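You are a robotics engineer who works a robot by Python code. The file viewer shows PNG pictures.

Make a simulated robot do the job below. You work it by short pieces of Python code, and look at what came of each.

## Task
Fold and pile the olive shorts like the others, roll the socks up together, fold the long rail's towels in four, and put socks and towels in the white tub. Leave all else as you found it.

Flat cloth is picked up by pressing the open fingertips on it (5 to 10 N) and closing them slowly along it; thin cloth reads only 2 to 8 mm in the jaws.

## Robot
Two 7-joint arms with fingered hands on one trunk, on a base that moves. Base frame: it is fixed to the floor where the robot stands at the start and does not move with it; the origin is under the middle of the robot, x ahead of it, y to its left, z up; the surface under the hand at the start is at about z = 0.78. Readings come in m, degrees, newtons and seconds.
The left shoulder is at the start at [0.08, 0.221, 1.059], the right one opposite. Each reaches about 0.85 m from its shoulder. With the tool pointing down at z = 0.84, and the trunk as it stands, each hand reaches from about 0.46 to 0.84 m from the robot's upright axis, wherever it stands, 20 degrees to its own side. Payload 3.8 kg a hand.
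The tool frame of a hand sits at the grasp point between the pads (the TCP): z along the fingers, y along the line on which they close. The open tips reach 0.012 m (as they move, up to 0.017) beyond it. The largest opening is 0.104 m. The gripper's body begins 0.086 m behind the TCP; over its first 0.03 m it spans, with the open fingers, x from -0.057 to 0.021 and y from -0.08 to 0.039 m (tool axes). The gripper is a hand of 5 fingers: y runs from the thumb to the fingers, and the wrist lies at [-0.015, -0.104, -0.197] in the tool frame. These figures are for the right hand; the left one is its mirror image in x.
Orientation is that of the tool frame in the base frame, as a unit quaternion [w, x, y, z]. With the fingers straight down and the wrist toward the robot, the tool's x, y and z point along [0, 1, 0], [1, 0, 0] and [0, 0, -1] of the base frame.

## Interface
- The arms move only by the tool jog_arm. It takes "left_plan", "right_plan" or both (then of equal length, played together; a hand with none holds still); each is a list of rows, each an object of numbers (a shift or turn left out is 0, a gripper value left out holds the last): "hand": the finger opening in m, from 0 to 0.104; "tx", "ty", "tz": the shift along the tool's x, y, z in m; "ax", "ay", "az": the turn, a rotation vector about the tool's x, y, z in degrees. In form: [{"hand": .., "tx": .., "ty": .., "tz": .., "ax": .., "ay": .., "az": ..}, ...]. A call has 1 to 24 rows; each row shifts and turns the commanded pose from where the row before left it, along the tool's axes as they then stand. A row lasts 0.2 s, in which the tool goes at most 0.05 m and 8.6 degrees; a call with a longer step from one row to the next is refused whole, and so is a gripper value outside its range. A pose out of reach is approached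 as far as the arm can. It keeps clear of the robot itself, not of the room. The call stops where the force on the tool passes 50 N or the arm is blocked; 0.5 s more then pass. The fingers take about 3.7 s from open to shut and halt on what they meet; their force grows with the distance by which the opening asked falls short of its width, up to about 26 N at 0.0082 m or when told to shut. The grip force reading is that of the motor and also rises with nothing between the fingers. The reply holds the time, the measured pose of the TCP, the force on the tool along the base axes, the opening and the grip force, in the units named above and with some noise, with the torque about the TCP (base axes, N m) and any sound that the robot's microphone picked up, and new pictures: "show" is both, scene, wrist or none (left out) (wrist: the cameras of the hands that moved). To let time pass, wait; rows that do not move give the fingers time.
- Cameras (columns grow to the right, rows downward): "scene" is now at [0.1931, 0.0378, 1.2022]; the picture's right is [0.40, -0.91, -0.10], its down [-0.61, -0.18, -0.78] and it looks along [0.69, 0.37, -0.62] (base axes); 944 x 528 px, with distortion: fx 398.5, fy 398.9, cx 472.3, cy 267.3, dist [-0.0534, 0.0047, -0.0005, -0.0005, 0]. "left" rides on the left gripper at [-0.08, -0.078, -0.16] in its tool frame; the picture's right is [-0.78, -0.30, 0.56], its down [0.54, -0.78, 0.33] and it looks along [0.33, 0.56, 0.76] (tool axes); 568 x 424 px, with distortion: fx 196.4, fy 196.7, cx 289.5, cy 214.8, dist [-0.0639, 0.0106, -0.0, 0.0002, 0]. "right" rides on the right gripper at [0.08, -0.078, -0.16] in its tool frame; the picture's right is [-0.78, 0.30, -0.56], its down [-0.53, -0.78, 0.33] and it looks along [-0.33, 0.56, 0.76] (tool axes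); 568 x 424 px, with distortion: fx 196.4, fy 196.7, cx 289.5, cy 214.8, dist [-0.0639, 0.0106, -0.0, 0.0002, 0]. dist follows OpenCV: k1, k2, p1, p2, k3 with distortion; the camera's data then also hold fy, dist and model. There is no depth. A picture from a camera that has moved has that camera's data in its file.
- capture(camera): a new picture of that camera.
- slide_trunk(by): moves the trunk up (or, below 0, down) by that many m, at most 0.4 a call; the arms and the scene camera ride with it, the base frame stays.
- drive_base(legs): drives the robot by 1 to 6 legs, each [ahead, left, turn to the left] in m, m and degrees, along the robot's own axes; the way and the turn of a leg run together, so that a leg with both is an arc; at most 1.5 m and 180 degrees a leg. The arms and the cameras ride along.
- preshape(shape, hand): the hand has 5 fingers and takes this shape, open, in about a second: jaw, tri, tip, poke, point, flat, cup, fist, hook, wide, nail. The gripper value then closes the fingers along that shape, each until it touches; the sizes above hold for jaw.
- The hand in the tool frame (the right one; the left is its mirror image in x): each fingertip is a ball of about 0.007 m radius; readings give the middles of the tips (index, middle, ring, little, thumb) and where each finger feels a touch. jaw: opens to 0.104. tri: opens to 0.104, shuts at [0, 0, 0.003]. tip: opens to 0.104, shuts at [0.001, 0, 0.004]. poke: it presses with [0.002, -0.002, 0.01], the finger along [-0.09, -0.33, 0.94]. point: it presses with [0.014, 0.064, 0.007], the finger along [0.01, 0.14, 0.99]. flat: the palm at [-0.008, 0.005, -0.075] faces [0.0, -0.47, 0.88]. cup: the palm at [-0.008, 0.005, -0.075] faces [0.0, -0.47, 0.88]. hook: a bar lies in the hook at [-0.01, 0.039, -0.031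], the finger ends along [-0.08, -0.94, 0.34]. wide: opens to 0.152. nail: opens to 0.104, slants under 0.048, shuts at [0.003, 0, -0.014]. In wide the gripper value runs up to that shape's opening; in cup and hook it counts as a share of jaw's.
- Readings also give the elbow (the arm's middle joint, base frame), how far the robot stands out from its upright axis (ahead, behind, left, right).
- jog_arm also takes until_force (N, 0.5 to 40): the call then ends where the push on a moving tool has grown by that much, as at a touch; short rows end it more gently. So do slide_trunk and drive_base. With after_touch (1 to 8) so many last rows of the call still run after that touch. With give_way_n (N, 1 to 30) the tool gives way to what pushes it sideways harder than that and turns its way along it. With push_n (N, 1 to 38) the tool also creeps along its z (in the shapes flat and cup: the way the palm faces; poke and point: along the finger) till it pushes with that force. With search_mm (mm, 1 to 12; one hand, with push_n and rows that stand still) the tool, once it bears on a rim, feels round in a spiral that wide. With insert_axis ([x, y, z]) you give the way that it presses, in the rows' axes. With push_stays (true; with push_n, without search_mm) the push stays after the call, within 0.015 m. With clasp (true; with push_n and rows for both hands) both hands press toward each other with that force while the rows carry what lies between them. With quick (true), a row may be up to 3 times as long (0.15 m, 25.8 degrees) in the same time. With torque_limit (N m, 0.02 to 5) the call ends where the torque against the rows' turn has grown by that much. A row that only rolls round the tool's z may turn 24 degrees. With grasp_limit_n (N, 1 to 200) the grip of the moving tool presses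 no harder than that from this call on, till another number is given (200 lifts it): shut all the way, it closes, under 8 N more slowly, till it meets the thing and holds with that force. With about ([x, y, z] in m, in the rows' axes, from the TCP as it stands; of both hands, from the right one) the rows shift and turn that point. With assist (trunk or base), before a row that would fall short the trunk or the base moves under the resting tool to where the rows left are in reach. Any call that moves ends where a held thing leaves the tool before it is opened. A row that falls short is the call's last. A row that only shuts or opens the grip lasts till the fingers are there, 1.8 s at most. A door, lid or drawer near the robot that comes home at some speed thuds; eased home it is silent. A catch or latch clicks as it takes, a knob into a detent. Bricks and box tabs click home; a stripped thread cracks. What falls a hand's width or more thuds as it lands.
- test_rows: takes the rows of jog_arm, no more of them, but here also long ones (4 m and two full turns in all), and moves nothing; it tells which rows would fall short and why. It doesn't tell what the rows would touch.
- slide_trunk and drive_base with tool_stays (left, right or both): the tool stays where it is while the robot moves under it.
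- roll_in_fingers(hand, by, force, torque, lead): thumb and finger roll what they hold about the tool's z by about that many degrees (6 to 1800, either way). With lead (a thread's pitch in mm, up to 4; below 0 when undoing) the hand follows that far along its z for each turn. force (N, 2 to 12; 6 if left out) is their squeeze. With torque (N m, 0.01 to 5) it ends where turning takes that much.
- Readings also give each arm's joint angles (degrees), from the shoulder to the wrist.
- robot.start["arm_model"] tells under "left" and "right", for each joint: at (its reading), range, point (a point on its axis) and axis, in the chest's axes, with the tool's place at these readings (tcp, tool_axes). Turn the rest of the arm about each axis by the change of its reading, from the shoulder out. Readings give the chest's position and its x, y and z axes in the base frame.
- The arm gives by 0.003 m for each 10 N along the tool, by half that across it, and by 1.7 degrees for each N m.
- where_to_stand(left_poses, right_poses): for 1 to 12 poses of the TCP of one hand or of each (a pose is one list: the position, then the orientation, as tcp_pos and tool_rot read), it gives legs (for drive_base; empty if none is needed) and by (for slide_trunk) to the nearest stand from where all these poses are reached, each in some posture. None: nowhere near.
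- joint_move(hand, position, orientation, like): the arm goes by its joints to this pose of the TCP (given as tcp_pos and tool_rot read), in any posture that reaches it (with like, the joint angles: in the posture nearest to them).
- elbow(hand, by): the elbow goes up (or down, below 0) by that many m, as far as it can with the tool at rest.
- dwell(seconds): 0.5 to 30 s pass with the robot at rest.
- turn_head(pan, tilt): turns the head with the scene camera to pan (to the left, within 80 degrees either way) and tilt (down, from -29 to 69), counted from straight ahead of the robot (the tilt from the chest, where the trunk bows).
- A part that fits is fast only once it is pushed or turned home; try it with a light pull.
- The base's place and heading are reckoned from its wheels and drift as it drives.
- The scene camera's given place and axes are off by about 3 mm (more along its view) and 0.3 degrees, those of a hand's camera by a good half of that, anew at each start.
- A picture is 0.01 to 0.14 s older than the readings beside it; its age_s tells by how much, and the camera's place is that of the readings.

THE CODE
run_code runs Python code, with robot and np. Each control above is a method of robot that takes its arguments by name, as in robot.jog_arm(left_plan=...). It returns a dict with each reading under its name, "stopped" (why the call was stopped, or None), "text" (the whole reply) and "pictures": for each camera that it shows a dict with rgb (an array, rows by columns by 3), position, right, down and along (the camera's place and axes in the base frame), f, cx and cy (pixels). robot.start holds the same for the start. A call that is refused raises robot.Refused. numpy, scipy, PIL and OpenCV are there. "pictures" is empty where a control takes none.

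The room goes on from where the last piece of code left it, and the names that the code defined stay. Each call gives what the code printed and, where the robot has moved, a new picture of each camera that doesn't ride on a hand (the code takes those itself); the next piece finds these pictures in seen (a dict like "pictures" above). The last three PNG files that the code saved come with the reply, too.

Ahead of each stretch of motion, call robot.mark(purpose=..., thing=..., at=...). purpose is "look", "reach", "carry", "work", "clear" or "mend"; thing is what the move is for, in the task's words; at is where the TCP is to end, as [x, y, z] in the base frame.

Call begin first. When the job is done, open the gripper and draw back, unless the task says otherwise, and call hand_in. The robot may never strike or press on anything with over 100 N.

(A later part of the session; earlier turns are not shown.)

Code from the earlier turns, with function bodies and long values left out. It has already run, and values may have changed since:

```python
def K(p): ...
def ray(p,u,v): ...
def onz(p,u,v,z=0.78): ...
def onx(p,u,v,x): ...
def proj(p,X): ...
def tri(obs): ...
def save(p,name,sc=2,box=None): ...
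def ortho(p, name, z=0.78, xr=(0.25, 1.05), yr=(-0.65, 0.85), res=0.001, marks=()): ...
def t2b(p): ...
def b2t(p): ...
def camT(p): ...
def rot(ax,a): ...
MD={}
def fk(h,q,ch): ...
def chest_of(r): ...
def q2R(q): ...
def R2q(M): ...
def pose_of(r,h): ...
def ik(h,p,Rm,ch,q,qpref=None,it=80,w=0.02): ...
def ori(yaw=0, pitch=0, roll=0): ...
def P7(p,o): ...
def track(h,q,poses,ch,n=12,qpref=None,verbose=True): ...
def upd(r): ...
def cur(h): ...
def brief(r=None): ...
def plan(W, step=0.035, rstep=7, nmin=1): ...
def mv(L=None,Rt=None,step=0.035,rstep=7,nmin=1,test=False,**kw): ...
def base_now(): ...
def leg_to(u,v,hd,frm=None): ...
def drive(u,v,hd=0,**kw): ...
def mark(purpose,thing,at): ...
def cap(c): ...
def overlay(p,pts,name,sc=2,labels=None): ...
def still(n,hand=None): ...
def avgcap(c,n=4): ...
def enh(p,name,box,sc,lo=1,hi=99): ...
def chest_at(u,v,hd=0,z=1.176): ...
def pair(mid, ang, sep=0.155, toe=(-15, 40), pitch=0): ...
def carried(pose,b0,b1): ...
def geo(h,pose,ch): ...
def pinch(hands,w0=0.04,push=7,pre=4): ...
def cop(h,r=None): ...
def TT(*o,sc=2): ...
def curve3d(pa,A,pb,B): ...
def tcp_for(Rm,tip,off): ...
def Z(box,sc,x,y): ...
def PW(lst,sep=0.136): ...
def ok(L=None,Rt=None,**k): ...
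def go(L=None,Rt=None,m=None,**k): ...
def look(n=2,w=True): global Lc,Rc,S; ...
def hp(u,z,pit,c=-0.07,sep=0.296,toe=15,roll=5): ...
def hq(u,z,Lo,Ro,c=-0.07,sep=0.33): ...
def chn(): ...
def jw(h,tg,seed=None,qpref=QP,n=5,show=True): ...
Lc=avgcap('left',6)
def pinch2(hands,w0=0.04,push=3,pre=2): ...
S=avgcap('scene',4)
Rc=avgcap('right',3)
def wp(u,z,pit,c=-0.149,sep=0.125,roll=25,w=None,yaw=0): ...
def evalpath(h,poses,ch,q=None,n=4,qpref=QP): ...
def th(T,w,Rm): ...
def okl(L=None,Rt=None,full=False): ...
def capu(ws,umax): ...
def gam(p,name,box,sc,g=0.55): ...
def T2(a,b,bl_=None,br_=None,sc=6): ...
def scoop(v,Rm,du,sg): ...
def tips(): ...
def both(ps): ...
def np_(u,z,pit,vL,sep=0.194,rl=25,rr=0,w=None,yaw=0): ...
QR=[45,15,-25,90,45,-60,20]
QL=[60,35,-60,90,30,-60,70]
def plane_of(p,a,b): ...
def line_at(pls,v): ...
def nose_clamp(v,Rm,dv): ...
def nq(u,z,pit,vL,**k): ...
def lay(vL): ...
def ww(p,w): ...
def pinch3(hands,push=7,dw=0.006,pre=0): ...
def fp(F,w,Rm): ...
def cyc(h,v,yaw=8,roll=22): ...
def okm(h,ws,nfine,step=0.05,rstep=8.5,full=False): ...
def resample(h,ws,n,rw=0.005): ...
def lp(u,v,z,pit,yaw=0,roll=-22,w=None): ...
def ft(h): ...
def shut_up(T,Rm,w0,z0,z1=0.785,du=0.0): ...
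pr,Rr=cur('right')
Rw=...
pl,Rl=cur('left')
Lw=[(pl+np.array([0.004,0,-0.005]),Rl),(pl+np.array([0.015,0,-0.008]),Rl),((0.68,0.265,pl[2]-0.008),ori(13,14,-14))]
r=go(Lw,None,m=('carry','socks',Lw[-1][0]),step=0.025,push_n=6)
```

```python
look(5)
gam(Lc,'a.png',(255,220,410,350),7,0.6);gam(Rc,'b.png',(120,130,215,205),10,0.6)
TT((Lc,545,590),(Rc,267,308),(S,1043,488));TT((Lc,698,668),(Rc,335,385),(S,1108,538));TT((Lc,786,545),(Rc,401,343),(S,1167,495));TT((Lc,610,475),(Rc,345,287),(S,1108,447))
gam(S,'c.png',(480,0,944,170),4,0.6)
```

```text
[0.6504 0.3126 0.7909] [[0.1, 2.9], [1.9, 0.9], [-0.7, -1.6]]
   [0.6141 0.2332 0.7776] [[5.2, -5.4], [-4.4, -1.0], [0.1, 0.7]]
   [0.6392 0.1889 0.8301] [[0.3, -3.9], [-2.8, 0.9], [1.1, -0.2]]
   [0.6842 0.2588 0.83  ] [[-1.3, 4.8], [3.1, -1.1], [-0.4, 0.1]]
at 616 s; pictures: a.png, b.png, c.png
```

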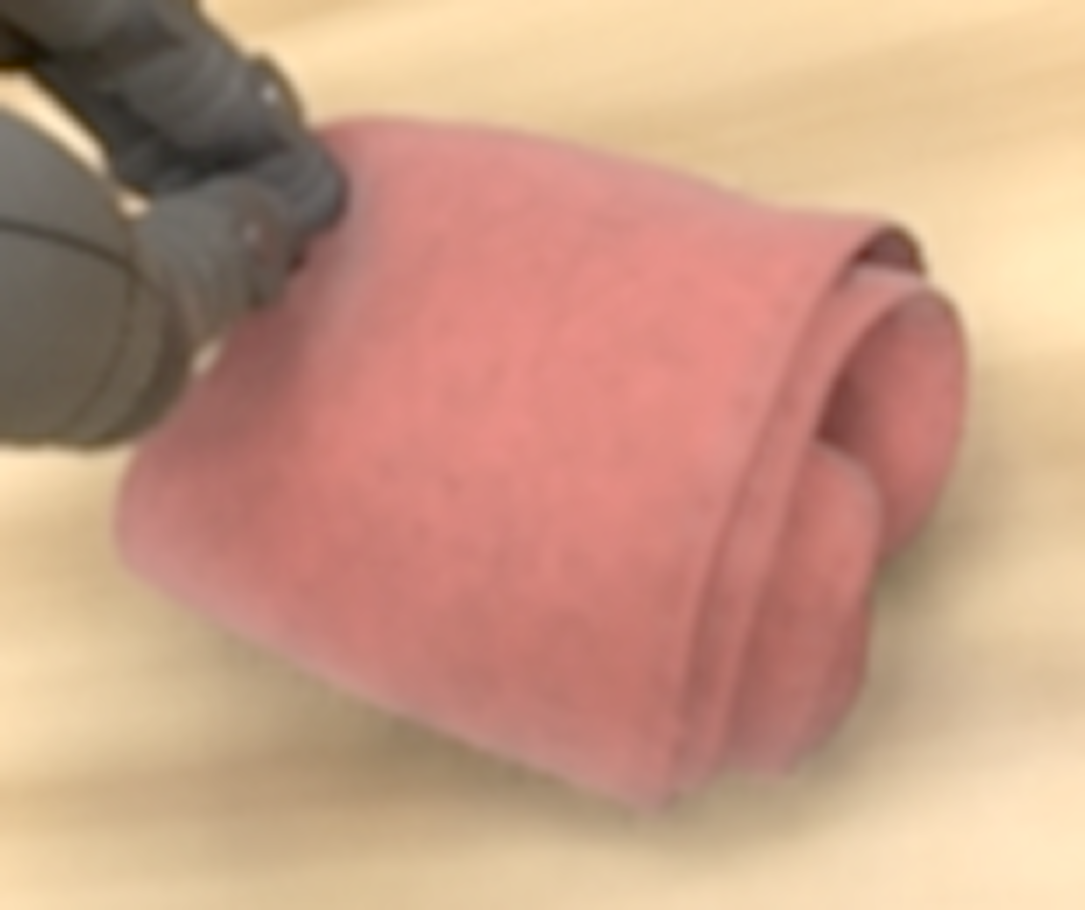

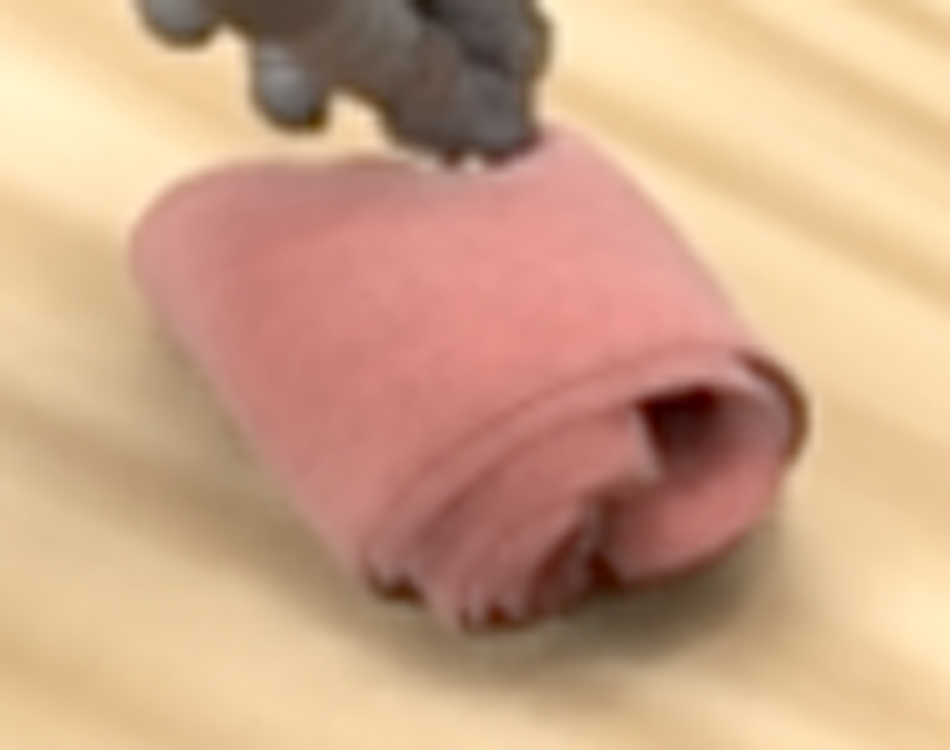

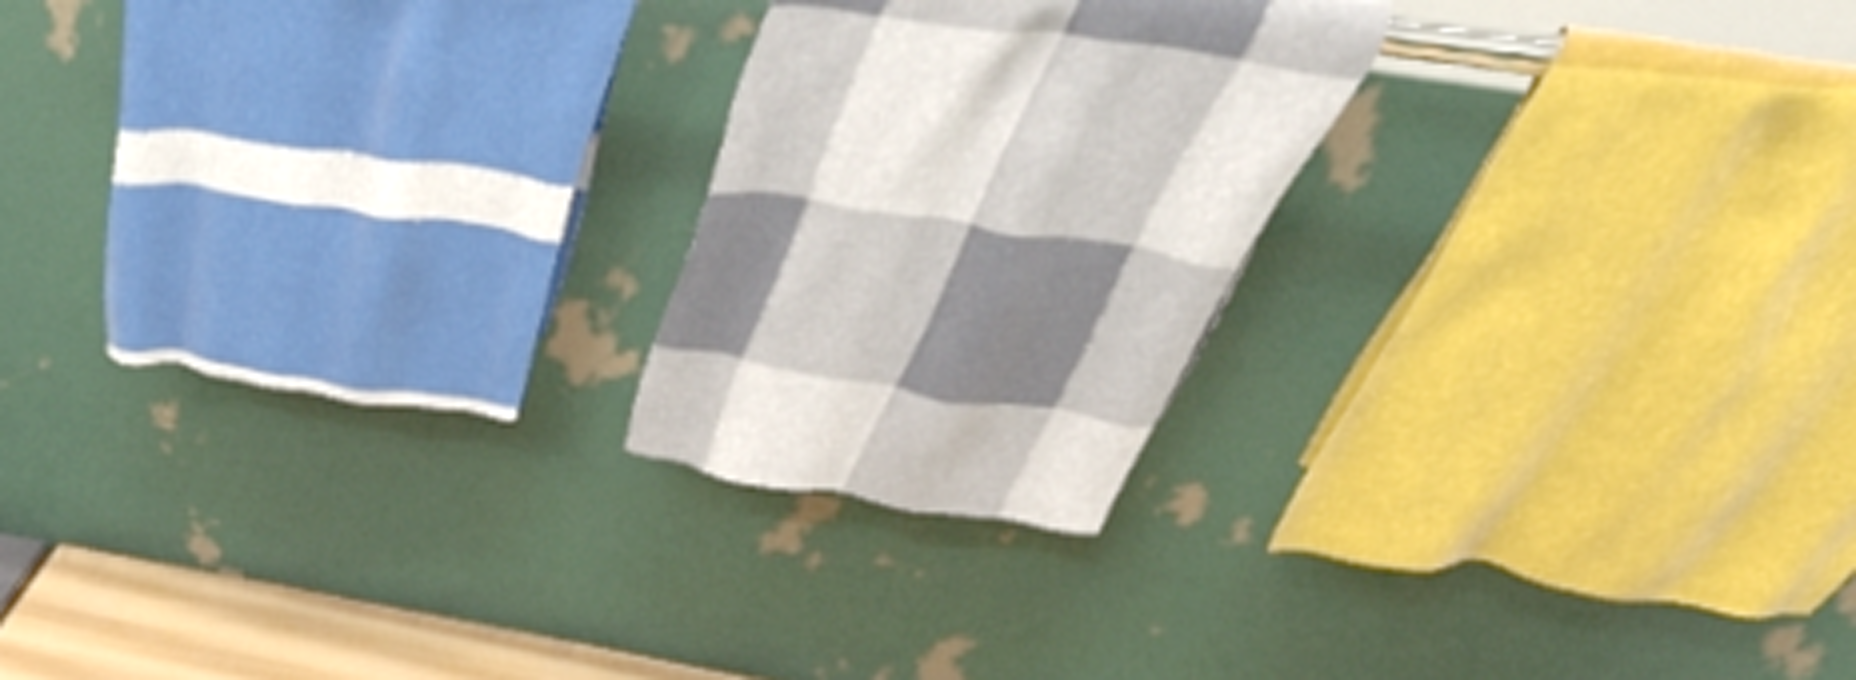

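```python
bs=(480,0,944,170);br=(170,0,560,180)
gam(Rc,'b.png',br,5,0.55);gam(Lc,'a.png',(230,0,400,70),9,0.5)
TT((S,)+Z(bs,4,1302,465),(Rc,795,242));TT((S,)+Z(bs,4,1270,548),(Rc,780,271));TT((S,)+Z(bs,4,1565,28),(Rc,932,84));TT((S,)+Z(bs,4,1812,612),(Rc,906,340))
TT((S,)+Z(bs,4,627,450),(Rc,572,158),(Lc,650,66));TT((S,)+Z(bs,4,1100,534),(Rc,729,248))
TT((S,)+Z(bs,4,517,421),(Rc,529,126),(Lc,573,90));TT((S,)+Z(bs,4,108,358),(Rc,357,38),(Lc,361,222))
TT((S,)+Z(bs,4,574,188),(Rc,565,10));
```

```text
[ 0.972  -0.1446  0.9974] [[-0.8, -0.2], [0.4, 0.3]]
   [ 0.9547 -0.1462  0.9622] [[-0.1, 0.0], [0.0, 0.0]]
   [ 0.9779 -0.1534  1.1847] [[-0.1, 0.1], [0.0, -0.0]]
   [ 0.9889 -0.3867  0.9687] [[-1.3, -1.3], [0.4, 1.0]]
   [0.9741 0.1612 0.9464] [[-0.2, -0.3], [-0.2, 0.4], [0.2, -0.6]]
   [ 0.9551 -0.0718  0.9535] [[-0.3, -0.0], [0.1, 0.1]]
   [0.9605 0.2214 0.9575] [[-0.5, -0.0], [0.0, 0.1], [0.5, -0.4]]
   [0.9744 0.4574 0.9513] [[0.4, -0.0], [0.5, -0.5], [-0.2, 1.2]]
   [0.9663 0.2208 1.073 ] [[-1.4, 0.8], [1.3, -0.3]]
at 616 s; pictures: b.png, a.png
```

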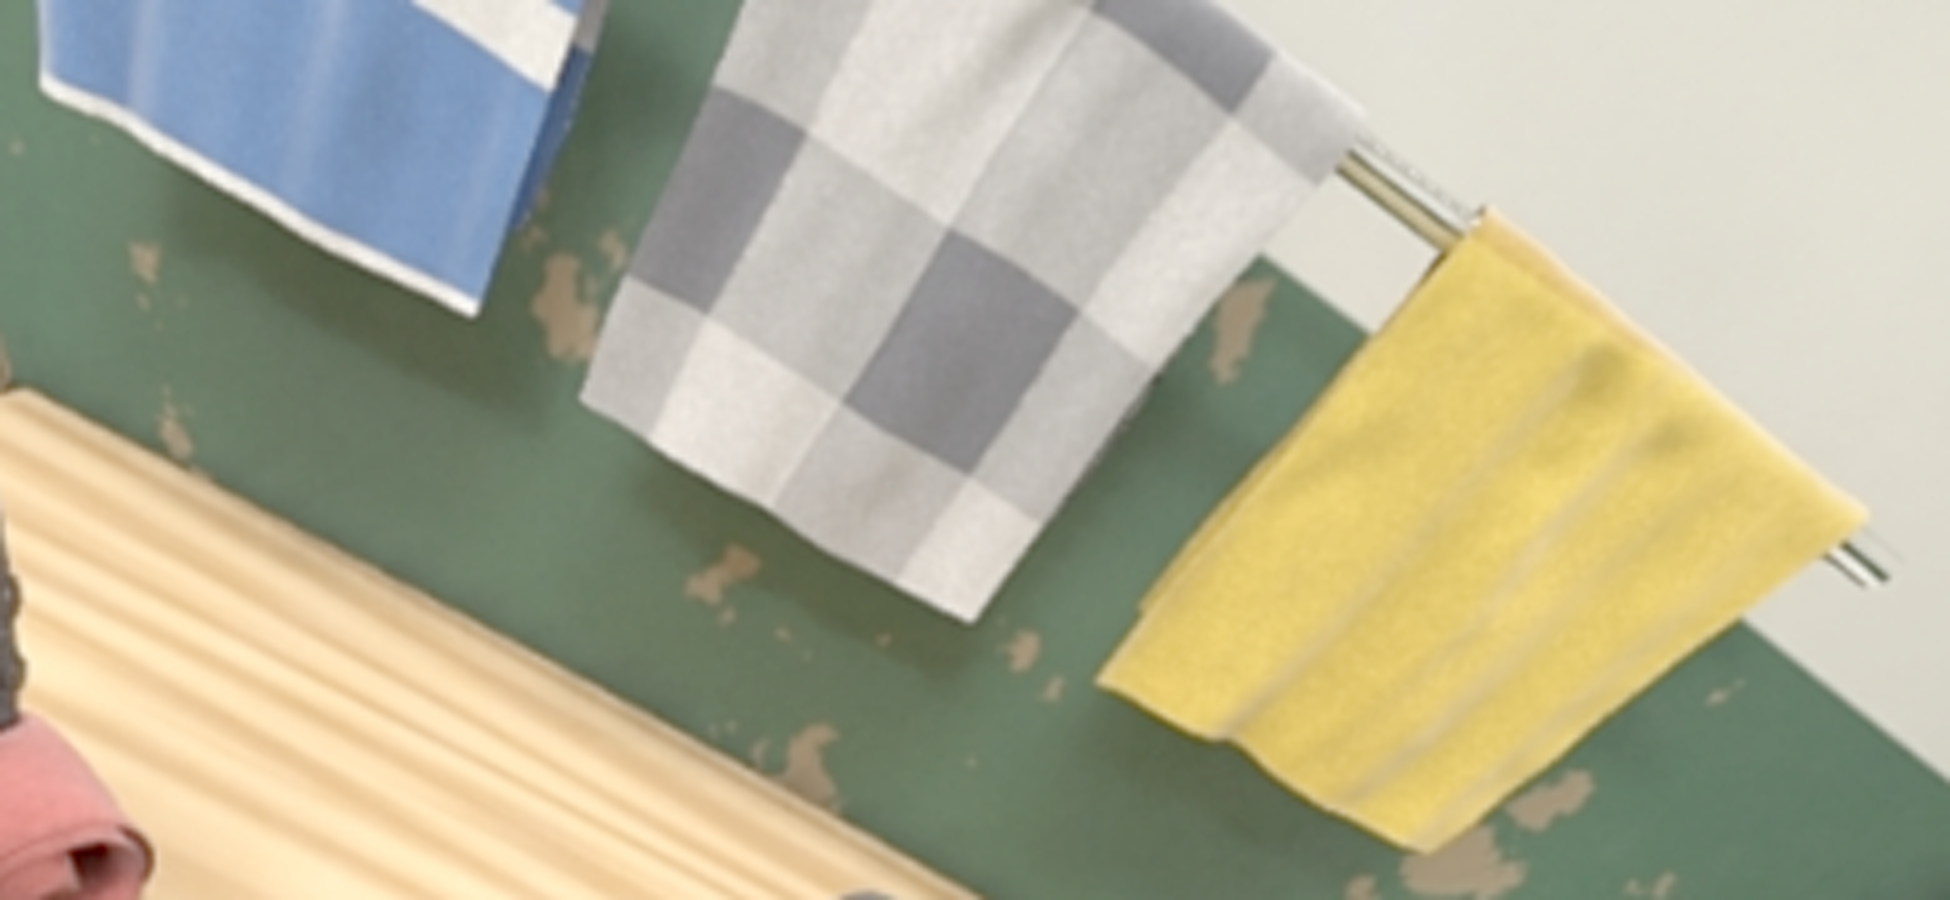

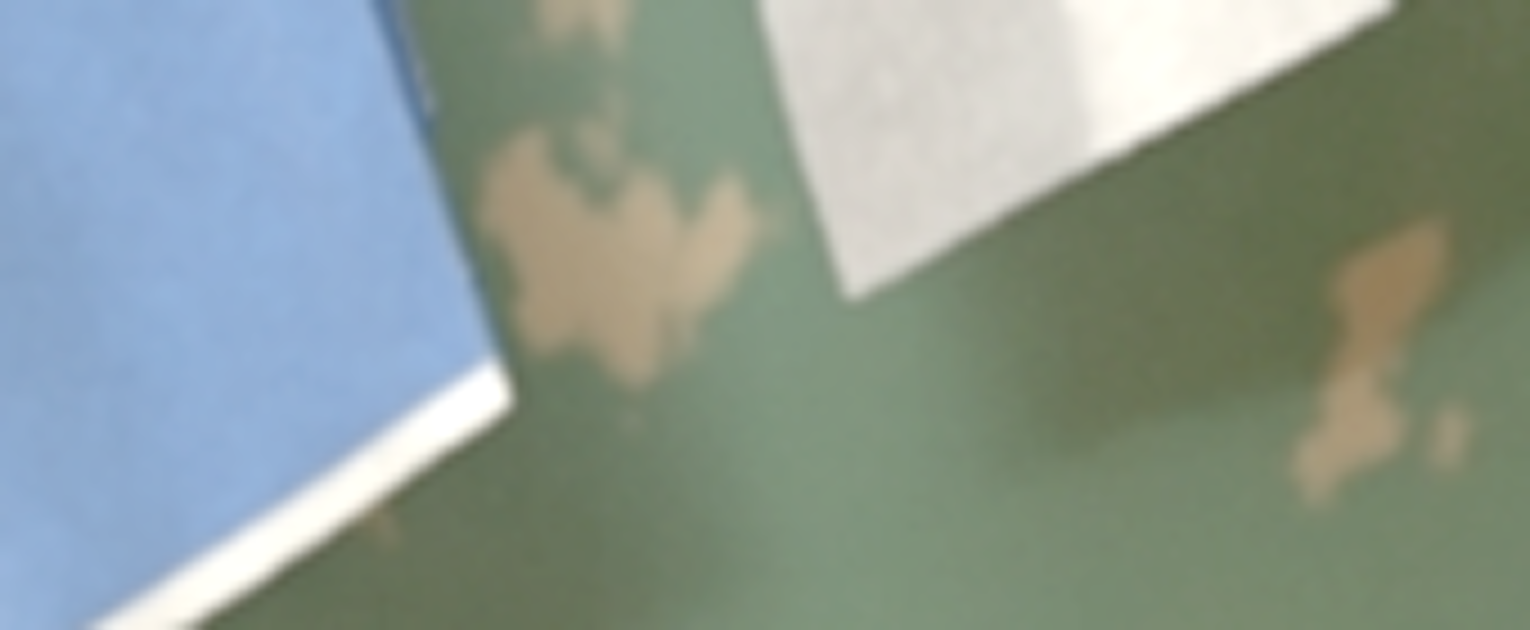

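```python
def sol(h,p,Rm,ch,seeds=None):
    best=None
    for s in seeds or ([45,15,-25,90,20,20,10],[45,15,-60,70,-110,-60,140],[60,10,-30,50,30,30,10],[60,35,-60,90,30,-60,70]):
        q,ep,er,pts=ik(h,np.array(p,float),Rm,ch,s,qpref=np.array(s,float),it=50)
        rg=MD[h]['rng'];mg=np.min(np.minimum(q-rg[:,0],rg[:,1]-q))
        c=(ep+er*0.003>0.002,-min(mg,30),ep)
        if best is None or c<best[0]: best=(c,q,ep+er*0.003,mg,pts)
    return best[1:]
for name,vc,bases in [('yellow',-0.27,[(0.14,-0.25,0),(0.18,-0.25,0)]),('grey',0.045,[(0.16,0.04,0)]),('blue',0.34,[(0.15,0.09,8),(0.15,0.09,16),(0.19,0.09,12)])]:
  for b in bases:
    for cz in (1.0,1.1,1.21,1.3):
      ch=chest_at(*b,cz);s=''
      for pit in (70,95):
        for h,sg in (('left',1),('right',-1)):
            q,e,mg,pts=sol(h,(0.976,vc+sg*0.092,1.177),ori(0,pit,-sg*14),ch,[[60,10,-30,50,30,30,10]])
            s+=' | p%d %s e%.3f d%.3f q4 %d'%(pit,h[0],e,np.linalg.norm(pts[5]-pts[1]),q[3])
      print(name,b,cz,np.round(pts[1],2),s)
```

```text
yellow (0.14, -0.25, 0) 1.0 [ 0.25 -0.47  0.99]  | p70 l e0.000 d0.548 q4 67 | p70 r e0.000 d0.543 q4 69 | p95 l e0.000 d0.564 q4 61 | p95 r e0.000 d0.559 q4 63
yellow (0.14, -0.25, 0) 1.1 [ 0.21 -0.47  1.09]  | p70 l e0.000 d0.561 q4 62 | p70 r e0.000 d0.557 q4 64 | p95 l e0.000 d0.594 q4 46 | p95 r e0.000 d0.590 q4 48
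yellow (0.14, -0.25, 0) 1.21 [ 0.17 -0.47  1.21]  | p70 l e0.000 d0.600 q4 42 | p70 r e0.000 d0.596 q4 45 | p95 l e0.031 d0.620 q4 21 | p95 r e0.027 d0.620 q4 21
yellow (0.14, -0.25, 0) 1.3 [ 0.15 -0.47  1.3 ]  | p70 l e0.032 d0.620 q4 21 | p70 r e0.024 d0.620 q4 21 | p95 l e0.085 d0.620 q4 21 | p95 r e0.081 d0.620 q4 21
yellow (0.18, -0.25, 0) 1.0 [ 0.29 -0.47  0.99]  | p70 l e0.000 d0.511 q4 80 | p70 r e0.000 d0.505 q4 82 | p95 l e0.000 d0.525 q4 76 | p95 r e0.000 d0.520 q4 77
yellow (0.18, -0.25, 0) 1.1 [ 0.25 -0.47  1.09]  | p70 l e0.000 d0.522 q4 77 | p70 r e0.000 d0.517 q4 78 | p95 l e0.000 d0.555 q4 65 | p95 r e0.000 d0.550 q4 67
yellow (0.18, -0.25, 0) 1.21 [ 0.21 -0.47  1.21]  | p70 l e0.000 d0.561 q4 62 | p70 r e0.000 d0.556 q4 64 | p95 l e0.000 d0.610 q4 34 | p95 r e0.000 d0.605 q4 38
yellow (0.18, -0.25, 0) 1.3 [ 0.19 -0.47  1.3 ]  | p70 l e0.000 d0.602 q4 40 | p70 r e0.000 d0.597 q4 43 | p95 l e0.044 d0.620 q4 21 | p95 r e0.040 d0.620 q4 21
grey (0.16, 0.04, 0) 1.0 [ 0.27 -0.18  0.99]  | p70 l e0.000 d0.526 q4 75 | p70 r e0.000 d0.527 q4 75 | p95 l e0.000 d0.541 q4 70 | p95 r e0.000 d0.542 q4 70
grey (0.16, 0.04, 0) 1.1 [ 0.23 -0.18  1.09]  | p70 l e0.000 d0.538 q4 71 | p70 r e0.000 d0.540 q4 70 | p95 l e0.000 d0.571 q4 58 | p95 r e0.000 d0.572 q4 57
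grey (0.16, 0.04, 0) 1.21 [ 0.19 -0.18  1.21]  | p70 l e0.000 d0.577 q4 55 | p70 r e0.000 d0.578 q4 54 | p95 l e0.003 d0.623 q4 7 | p95 r e0.005 d0.622 q4 15
grey (0.16, 0.04, 0) 1.3 [ 0.17 -0.18  1.3 ]  | p70 l e0.000 d0.618 q4 25 | p70 r e0.000 d0.619 q4 23 | p95 l e0.062 d0.620 q4 21 | p95 r e0.063 d0.620 q4 21
blue (0.15, 0.09, 8) 1.0 [ 0.29 -0.11  0.99]  | p70 l e0.000 d0.588 q4 49 | p70 r e0.000 d0.586 q4 50 | p95 l e0.000 d0.603 q4 39 | p95 r e0.000 d0.598 q4 43
blue (0.15, 0.09, 8) 1.1 [ 0.25 -0.12  1.09]  | p70 l e0.000 d0.602 q4 40 | p70 r e0.000 d0.598 q4 43 | p95 l e0.014 d0.622 q4 4 | p95 r e0.005 d0.622 q4 15
blue (0.15, 0.09, 8) 1.21 [ 0.21 -0.12  1.21]  | p70 l e0.025 d0.622 q4 4 | p70 r e0.026 d0.621 q4 19 | p95 l e0.073 d0.620 q4 21 | p95 r e0.064 d0.620 q4 22
blue (0.15, 0.09, 8) 1.3 [ 0.19 -0.13  1.3 ]  | p70 l e0.071 d0.620 q4 21 | p70 r e0.082 d0.622 q4 4 | p95 l e0.125 d0.620 q4 21 | p95 r e0.115 d0.620 q4 21
blue (0.15, 0.09, 16) 1.0 [ 0.31 -0.09  0.99]  | p70 l e0.000 d0.616 q4 27 | p70 r e0.000 d0.553 q4 65 | p95 l e0.014 d0.622 q4 4 | p95 r e0.000 d0.565 q4 60
blue (0.15, 0.09, 16) 1.1 [ 0.28 -0.1   1.09]  | p70 l e0.018 d0.622 q4 4 | p70 r e0.000 d0.566 q4 60 | p95 l e0.048 d0.620 q4 22 | p95 r e0.000 d0.594 q4 45
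blue (0.15, 0.09, 16) 1.21 [ 0.24 -0.11  1.21]  | p70 l e0.065 d0.620 q4 21 | p70 r e0.000 d0.604 q4 39 | p95 l e0.105 d0.620 q4 21 | p95 r e0.030 d0.622 q4 4
blue (0.15, 0.09, 16) 1.3 [ 0.22 -0.12  1.3 ]  | p70 l e0.106 d0.620 q4 21 | p70 r e0.031 d0.623 q4 9 | p95 l e0.154 d0.620 q4 21 | p95 r e0.084 d0.620 q4 21
blue (0.19, 0.09, 12) 1.0 [ 0.34 -0.1   0.99]  | p70 l e0.000 d0.565 q4 60 | p70 r e0.000 d0.538 q4 71 | p95 l e0.000 d0.580 q4 53 | p95 r e0.000 d0.548 q4 67
blue (0.19, 0.09, 12) 1.1 [ 0.31 -0.11  1.09]  | p70 l e0.000 d0.579 q4 54 | p70 r e0.000 d0.548 q4 67 | p95 l e0.000 d0.610 q4 34 | p95 r e0.000 d0.576 q4 55
blue (0.19, 0.09, 12) 1.21 [ 0.27 -0.12  1.21]  | p70 l e0.000 d0.618 q4 25 | p70 r e0.000 d0.585 q4 51 | p95 l e0.048 d0.620 q4 21 | p95 r e0.008 d0.622 q4 4
blue (0.19, 0.09, 12) 1.3 [ 0.25 -0.12  1.3 ]  | p70 l e0.042 d0.619 q4 24 | p70 r e0.001 d0.623 q4 10 | p95 l e0.101 d0.620 q4 21 | p95 r e0.063 d0.622 q4 4
at 616 s; pictures: none, as the robot has not moved
```

```python
def rel(w,frm,to):
    Ra=rot([0,0,1],np.radians(frm[2]));Rb=rot([0,0,1],np.radians(to[2]));M=Rb@Ra.T
    return (M@(np.array(w[0],float)-np.array([frm[0],frm[1],0]))+np.array([to[0],to[1],0]),M@w[1])+tuple(w[2:])
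def segd(a,b,c,d):
    t=np.linspace(0,1,12)[:,None];P=a+(b-a)*t;Q=c+(d-c)*t
    return np.linalg.norm(P[:,None]-Q[None],axis=2).min()
def body(h,w,pts):
    sg=1 if h=='right' else -1;p=np.array(w[0],float);Rm=w[1]
    cam=p+Rm@np.array([sg*0.08,-0.078,-0.16]);wr=pts[5];pal=p+Rm@np.array([-sg*0.018,0,-0.09])
    return [(pts[3],wr,0.04),(wr,pal,0.045),(cam,cam,0.025),(pal,p+Rm@np.array([-sg*0.018,0,0]),0.03),(pts[1],pts[3],0.06)]
def pair(wl,wr,ch,ql=QL,qr=QR):
    q1,e1,er1,p1=ik('left',np.array(wl[0],float),wl[1],ch,ql,qpref=np.array(QL,float),it=45)
    q2,e2,er2,p2=ik('right',np.array(wr[0],float),wr[1],ch,qr,qpref=np.array(QR,float),it=45)
    cl=min(segd(a,b,c,d)-r1-r2 for a,b,r1 in body('left',wl,p1) for c,d,r2 in body('right',wr,p2))
    return q1,q2,max(e1+er1*0.003,e2+er2*0.003),cl,p1,p2
c=-0.235
for b in [(-0.10,c+0.19,-15),(-0.10,c+0.25,-25),(-0.06,c+0.33,-35),(-0.03,c+0.42,-50)]:
    ch=chest_at(*b,1.10)
    for yl,yr in ((-70,-55),(-80,-70)):
        s=''
        for v,z,p in ((c-0.11,1.01,40),(c+0.10,0.80,20)):
            q1,q2,e,cl,p1,p2=pair(lp(0.548,v,z,p,yl,-12),lp(0.358,v,z,p,yr,18),ch)
            s+=' | e%.3f cl%.3f L%s R%s elbz %.2f,%.2f u %.2f'%(e,cl,np.round(q1).astype(int).tolist(),np.round(q2).astype(int).tolist(),p1[3][2],p2[3][2],p1[3][0])
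        print(b,yl,yr,s)
```

```text
(-0.1, -0.044999999999999984, -15) -70 -55  | e0.000 cl0.117 L[80, 4, -42, 54, 92, -45, -38] R[37, 19, -34, 139, -36, -100, 55] elbz 1.00,0.85 u 0.30 | e0.000 cl0.105 L[62, 29, -45, 67, 96, -56, -45] R[22, -2, -57, 110, -52, -99, 82] elbz 0.94,0.81 u 0.27
(-0.1, -0.044999999999999984, -15) -80 -70  | e0.000 cl0.101 L[87, -4, -34, 32, 100, -59, -58] R[45, 15, -42, 129, -50, -113, 59] elbz 1.04,0.86 u 0.29 | e0.000 cl0.074 L[66, 23, -42, 54, 99, -67, -58] R[27, -9, -57, 100, -57, -110, 91] elbz 0.95,0.82 u 0.28
(-0.1, 0.015000000000000013, -25) -70 -55  | e0.000 cl0.117 L[80, 12, -44, 58, 89, -40, -31] R[39, 16, -32, 131, -28, -89, 53] elbz 1.00,0.85 u 0.33 | e0.000 cl0.108 L[58, 39, -45, 75, 96, -49, -37] R[23, -2, -56, 110, -46, -91, 77] elbz 0.94,0.81 u 0.30
(-0.1, 0.015000000000000013, -25) -80 -70  | e0.000 cl0.101 L[84, 5, -35, 40, 97, -54, -51] R[46, 12, -40, 123, -42, -102, 60] elbz 1.02,0.86 u 0.32 | e0.000 cl0.094 L[61, 33, -41, 64, 100, -61, -51] R[27, -9, -58, 100, -53, -103, 87] elbz 0.94,0.82 u 0.31
(-0.06, 0.09500000000000003, -35) -70 -55  | e0.000 cl0.117 L[81, 22, -53, 67, 80, -31, -11] R[39, 17, -26, 128, -16, -78, 48] elbz 1.01,0.85 u 0.39 | e0.000 cl0.108 L[57, 51, -52, 88, 90, -35, -19] R[19, 3, -52, 117, -40, -82, 69] elbz 0.96,0.80 u 0.37
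(-0.06, 0.09500000000000003, -35) -80 -70  | e0.000 cl0.101 L[79, 14, -39, 55, 92, -44, -37] R[45, 12, -35, 122, -33, -91, 57] elbz 1.00,0.86 u 0.38 | e0.000 cl0.094 L[55, 44, -44, 80, 98, -48, -37] R[23, -3, -57, 109, -49, -95, 80] elbz 0.94,0.81 u 0.37
(-0.03, 0.185, -50) -70 -55  | e0.000 cl0.117 L[83, 35, -60, 73, 66, -25, 13] R[47, 11, -28, 111, -3, -64, 40] elbz 1.02,0.87 u 0.45 | e0.000 cl0.108 L[59, 66, -62, 97, 77, -23, 7] R[22, 2, -49, 113, -27, -71, 58] elbz 1.00,0.81 u 0.46
(-0.03, 0.185, -50) -80 -70  | e0.000 cl0.101 L[78, 28, -43, 63, 87, -36, -23] R[50, 6, -35, 108, -23, -75, 53] elbz 1.00,0.88 u 0.44 | e0.000 cl0.094 L[51, 60, -47, 90, 98, -33, -24] R[25, -3, -54, 107, -40, -83, 72] elbz 0.98,0.81 u 0.45
at 616 s; pictures: none, as the robot has not moved
```

```python
B1=(0.16,-0.15,-6);b0=base_now()
tl=rel(lp(0.78,-0.178,1.17,55,0,-14,0.048),B1,b0);tr=rel(lp(0.78,-0.362,1.17,55,0,14,0.048),B1,b0)
print(tl[0],tr[0])
pl,Rl=cur('left');pr,Rr=cur('right')
Lw=resample('left',[(pl+np.array([-0.012,0.004,0.04]),Rl,0.048),tl],10);Rw=resample('right',[tr],10)
r=go(Lw,Rw,m=('reach','yellow towel',(0.976,-0.27,1.177)),step=0.05,rstep=8)
if r:
    r=upd(robot.slide_trunk(by=-0.115));brief()
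    r=upd(robot.turn_head(pan=-3,tilt=21))
    b0=base_now();mid=(0.12,-0.01,2)
    r=upd(robot.drive_base(legs=[leg_to(*mid),leg_to(*B1,frm=mid)]));brief();print(r['stopped']);print(r['text'][:300])
    look(3)
```

```text
[0.565  0.2789 1.17  ] [0.6157 0.102  1.17  ]
left [0.5662 0.2782 1.1697] z [ 0.83 -0.01 -0.56] y [0.55 0.15 0.82] F [ 0.1452  1.5456 -0.7   ] w 0.0473 g 0.1 q [46, 18, -39, 112, -19, -60, 54] elb [0.15 0.47 1.01]
right [0.6152 0.1025 1.1702] z [ 0.7   0.45 -0.56] y [0.55 0.16 0.82] F [-0.3752  0.1388 -1.3   ] w 0.0462 g 0.0 q [44, 43, -29, 112, 14, -35, 48] elb [ 0.23 -0.23  1.05]
t 620.3 base [-0.0388  0.1349] 10.0 chest z 1.2086
left [0.5643 0.2785 1.0571] z [ 0.83 -0.01 -0.56] y [0.56 0.16 0.82] F [-0.077   1.5212 -0.7   ] w 0.0473 g 0.2 q [38, -4, -25, 121, -23, -58, 28] elb [0.15 0.36 0.83]
right [0.6138 0.1017 1.0576] z [ 0.7   0.45 -0.55] y [0.55 0.16 0.82] F [-0.0938  0.0347 -1.2   ] w 0.0462 g 0.0 q [41, 33, -15, 121, 20, -43, 32] elb [ 0.24 -0.2   0.87]
t 622.2 base [-0.0387  0.1349] 10.0 chest z 1.0885
STOPPED: stopped in leg 2: the robot was blocked (the scanner: something stands in an arm's way); the commanded pose is now the measured one
left [ 0.7549 -0.0237  1.0549] z [ 0.81 -0.16 -0.56] y [0.58 0.05 0.82] F [ 0.3572  1.2539 -0.5   ] w 0.0473 g 0.1 q [38, -4, -25, 121, -23, -57, 28] elb [0.36 0.14 0.83]
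right [ 0.7703 -0.2055  1.0555] z [ 0.77  0.32 -0.56] y [0.57 0.05 0.82] F [-0.1426  0.4792 -1.6   ] w 0.0462 g 0.0 q [41, 33, -15, 121, 19, -43, 32] elb [ 0.35 -0.43  0.87]
t 628.5 base [ 0.1327 -0.0502] -0.5 chest z 1.0885
stopped in leg 2: the robot was blocked (the scanner: something stands in an arm's way); the commanded pose is now the measured one
t: 628.5
left_tcp_pos: [0.7162, 0.2397, 1.0549]
left_tool_rot: [0.332, 0.516, 0.717, 0.33]
left_force: [-0.1, 1.3, -0.5]
left_wrist_torque: [0.01, -0.08, -0.26]
left_grip_width: 0.0473
left_grasp_force: 0.1
left_shape: jaw
left_fingertips: [[-0.0061, 0.0307, 0.0046], [0.0101, 0.031, 0.0037], [0.0274
at 628 s; pictures: scene, s.png, l.png, r.png
```

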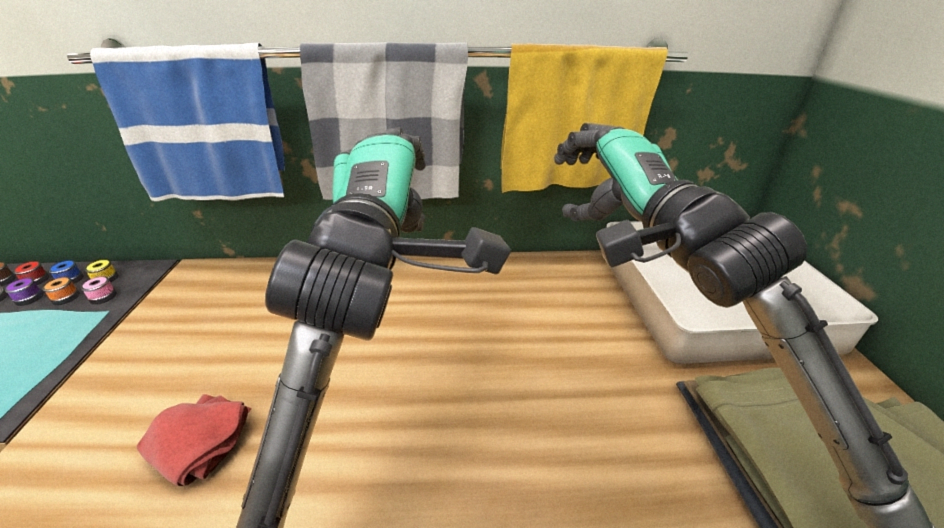

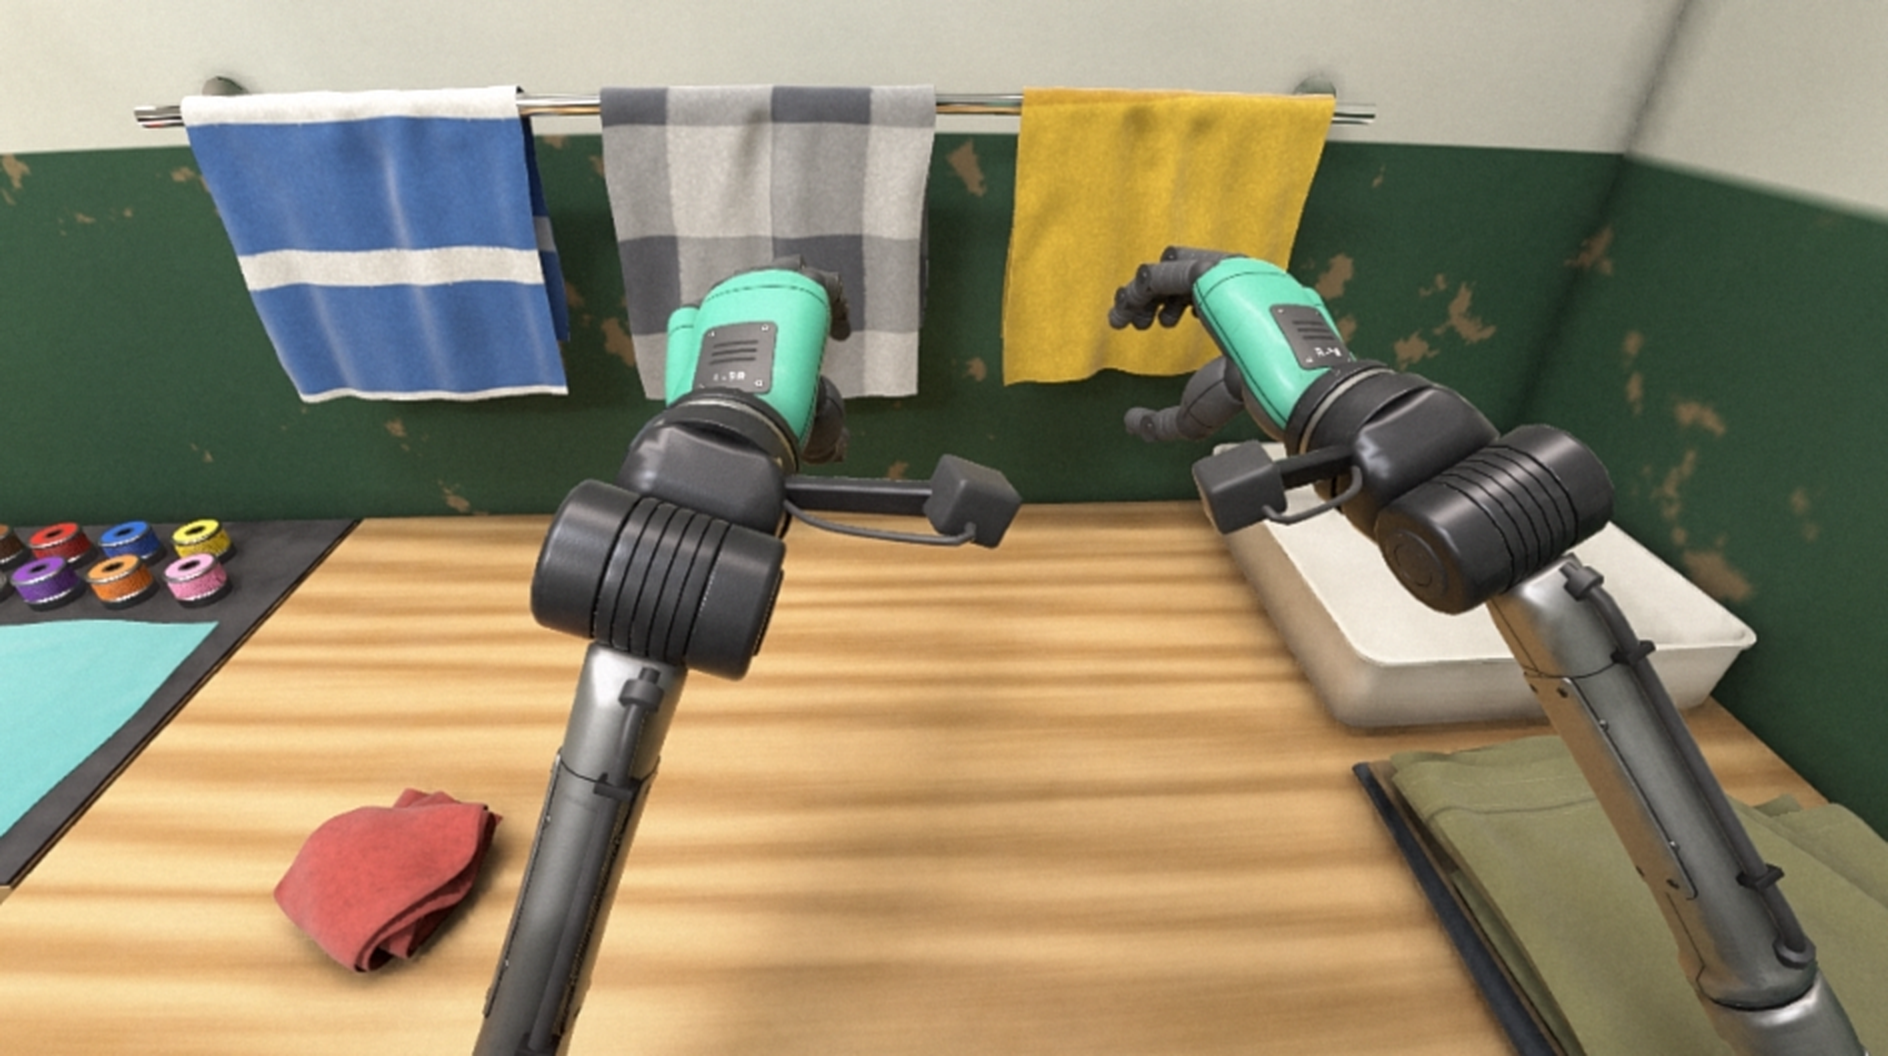

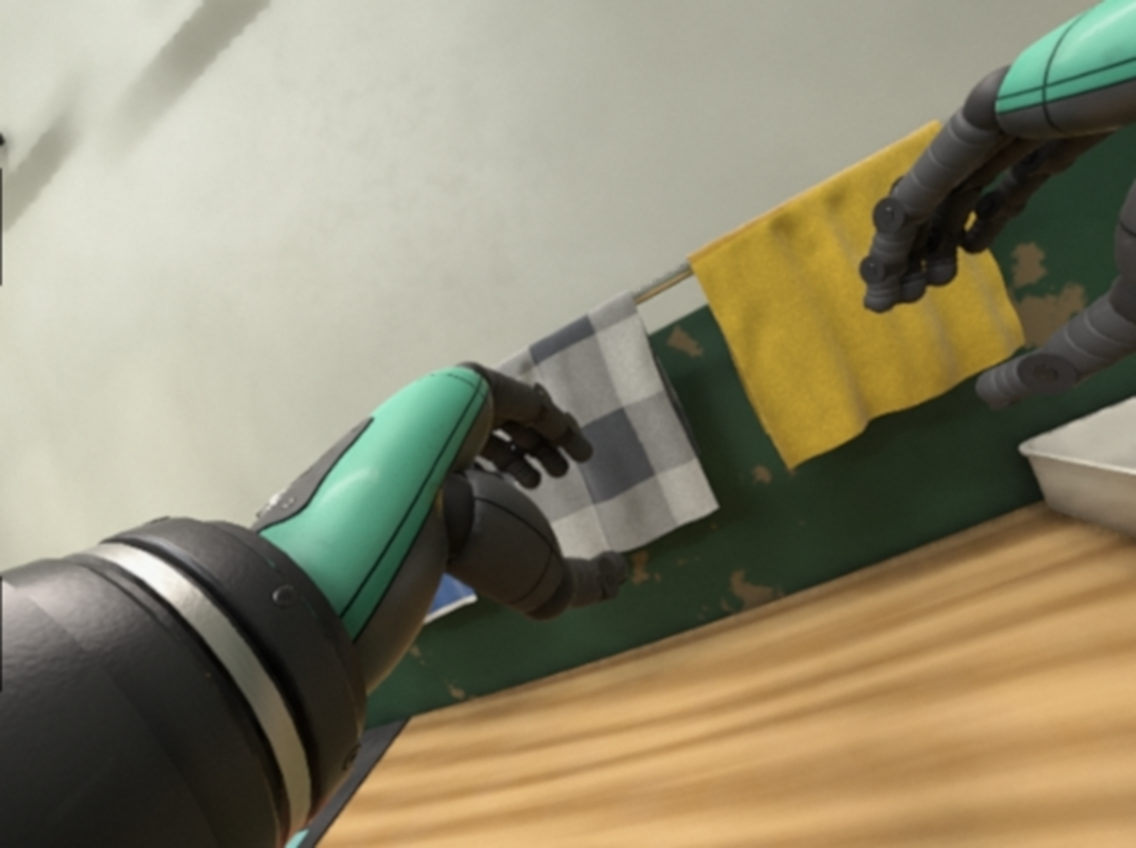

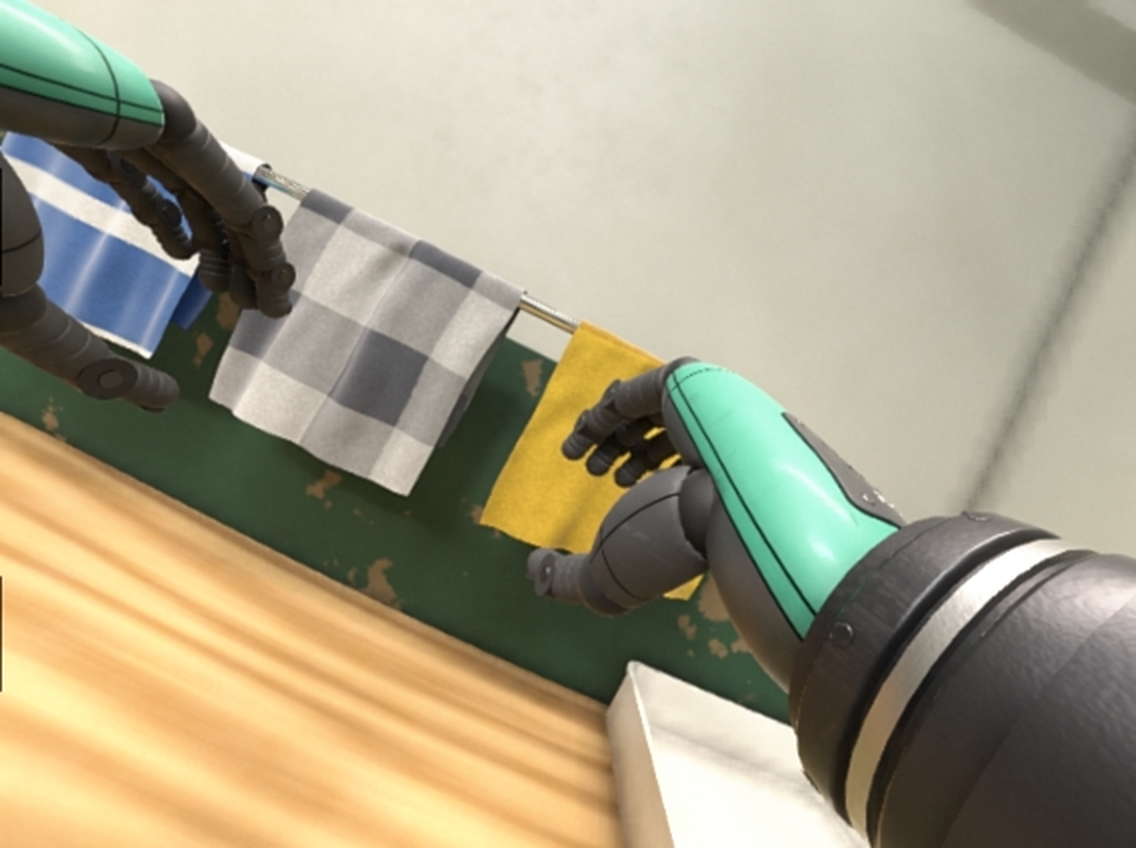

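```python
b0=base_now()
tl=rel(lp(0.875,-0.18,1.177,90,0,-14,0.046),B1,b0);tr=rel(lp(0.875,-0.36,1.177,90,0,14,0.046),B1,b0)
print(tl[0],tr[0])
r=go([tl],[tr],m=('reach','yellow towel',(0.976,-0.27,1.177)),step=0.03,rstep=6)
```

```text
[ 0.8473 -0.0115  1.177 ] [ 0.8646 -0.1907  1.177 ]
left [ 0.8463 -0.0121  1.1773] z [ 0.99 -0.15 -0.  ] y [0. 0. 1.] F [ 0.2737  1.6047 -0.7   ] w 0.0462 g 0.0 q [60, 13, -35, 95, -63, -30, 83] elb [0.44 0.22 0.9 ]
right [ 0.8644 -0.1906  1.1777] z [ 0.94  0.33 -0.  ] y [-0.  0.  1.] F [-0.952   0.8853 -1.9   ] w 0.0451 g 0.1 q [56, 16, -16, 91, 4, -1, 24] elb [ 0.42 -0.35  0.89]
t 630.2 base [ 0.1327 -0.0502] -0.5 chest z 1.0883
at 630 s; pictures: scene
```

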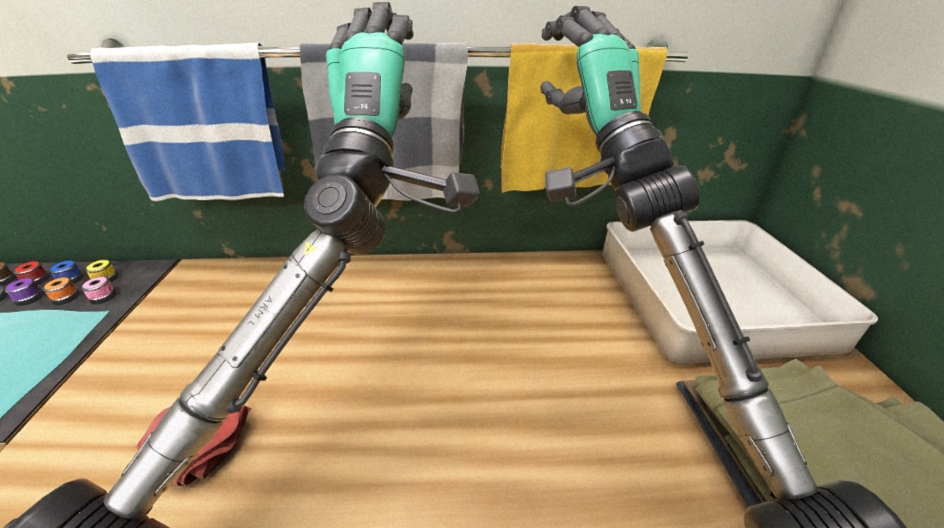

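```python
r=upd(robot.elbow(hand='right',by=0.07));brief()
if r['right_elbow'][2]>0.945:
    r=drive(*B1);brief();print(r['stopped'])
look(4)
```

```text
left [ 0.8474 -0.0113  1.1769] z [ 0.99 -0.14 -0.  ] y [0. 0. 1.] F [ 0.2737  1.6047 -0.7   ] w 0.0462 g 0.1 q [60, 13, -35, 95, -63, -30, 83] elb [0.44 0.22 0.9 ]
right [ 0.8652 -0.1901  1.1774] z [0.94 0.33 0.  ] y [-0. -0.  1.] F [-0.5075  0.9341 -1.6   ] w 0.0451 g 0.0 q [70, 38, -46, 91, -76, -23, 130] elb [ 0.42 -0.44  0.97]
t 632.6 base [ 0.1327 -0.0502] -0.5 chest z 1.0882
left [ 0.8761 -0.1787  1.177 ] z [ 0.97 -0.24  0.  ] y [-0.  0.  1.] F [ 0.5898  1.5944 -0.6   ] w 0.0462 g 0.0 q [60, 13, -35, 94, -63, -29, 84] elb [0.49 0.09 0.9 ]
right [ 0.8759 -0.3586  1.1772] z [0.97 0.24 0.  ] y [0. 0. 1.] F [-0.5075  0.9341 -1.8   ] w 0.0451 g 0.1 q [70, 38, -46, 91, -76, -22, 130] elb [ 0.41 -0.56  0.97]
t 634.5 base [ 0.1638 -0.155 ] -6.0 chest z 1.0883
None
at 634 s; pictures: scene, s.png, l.png, r.png
```

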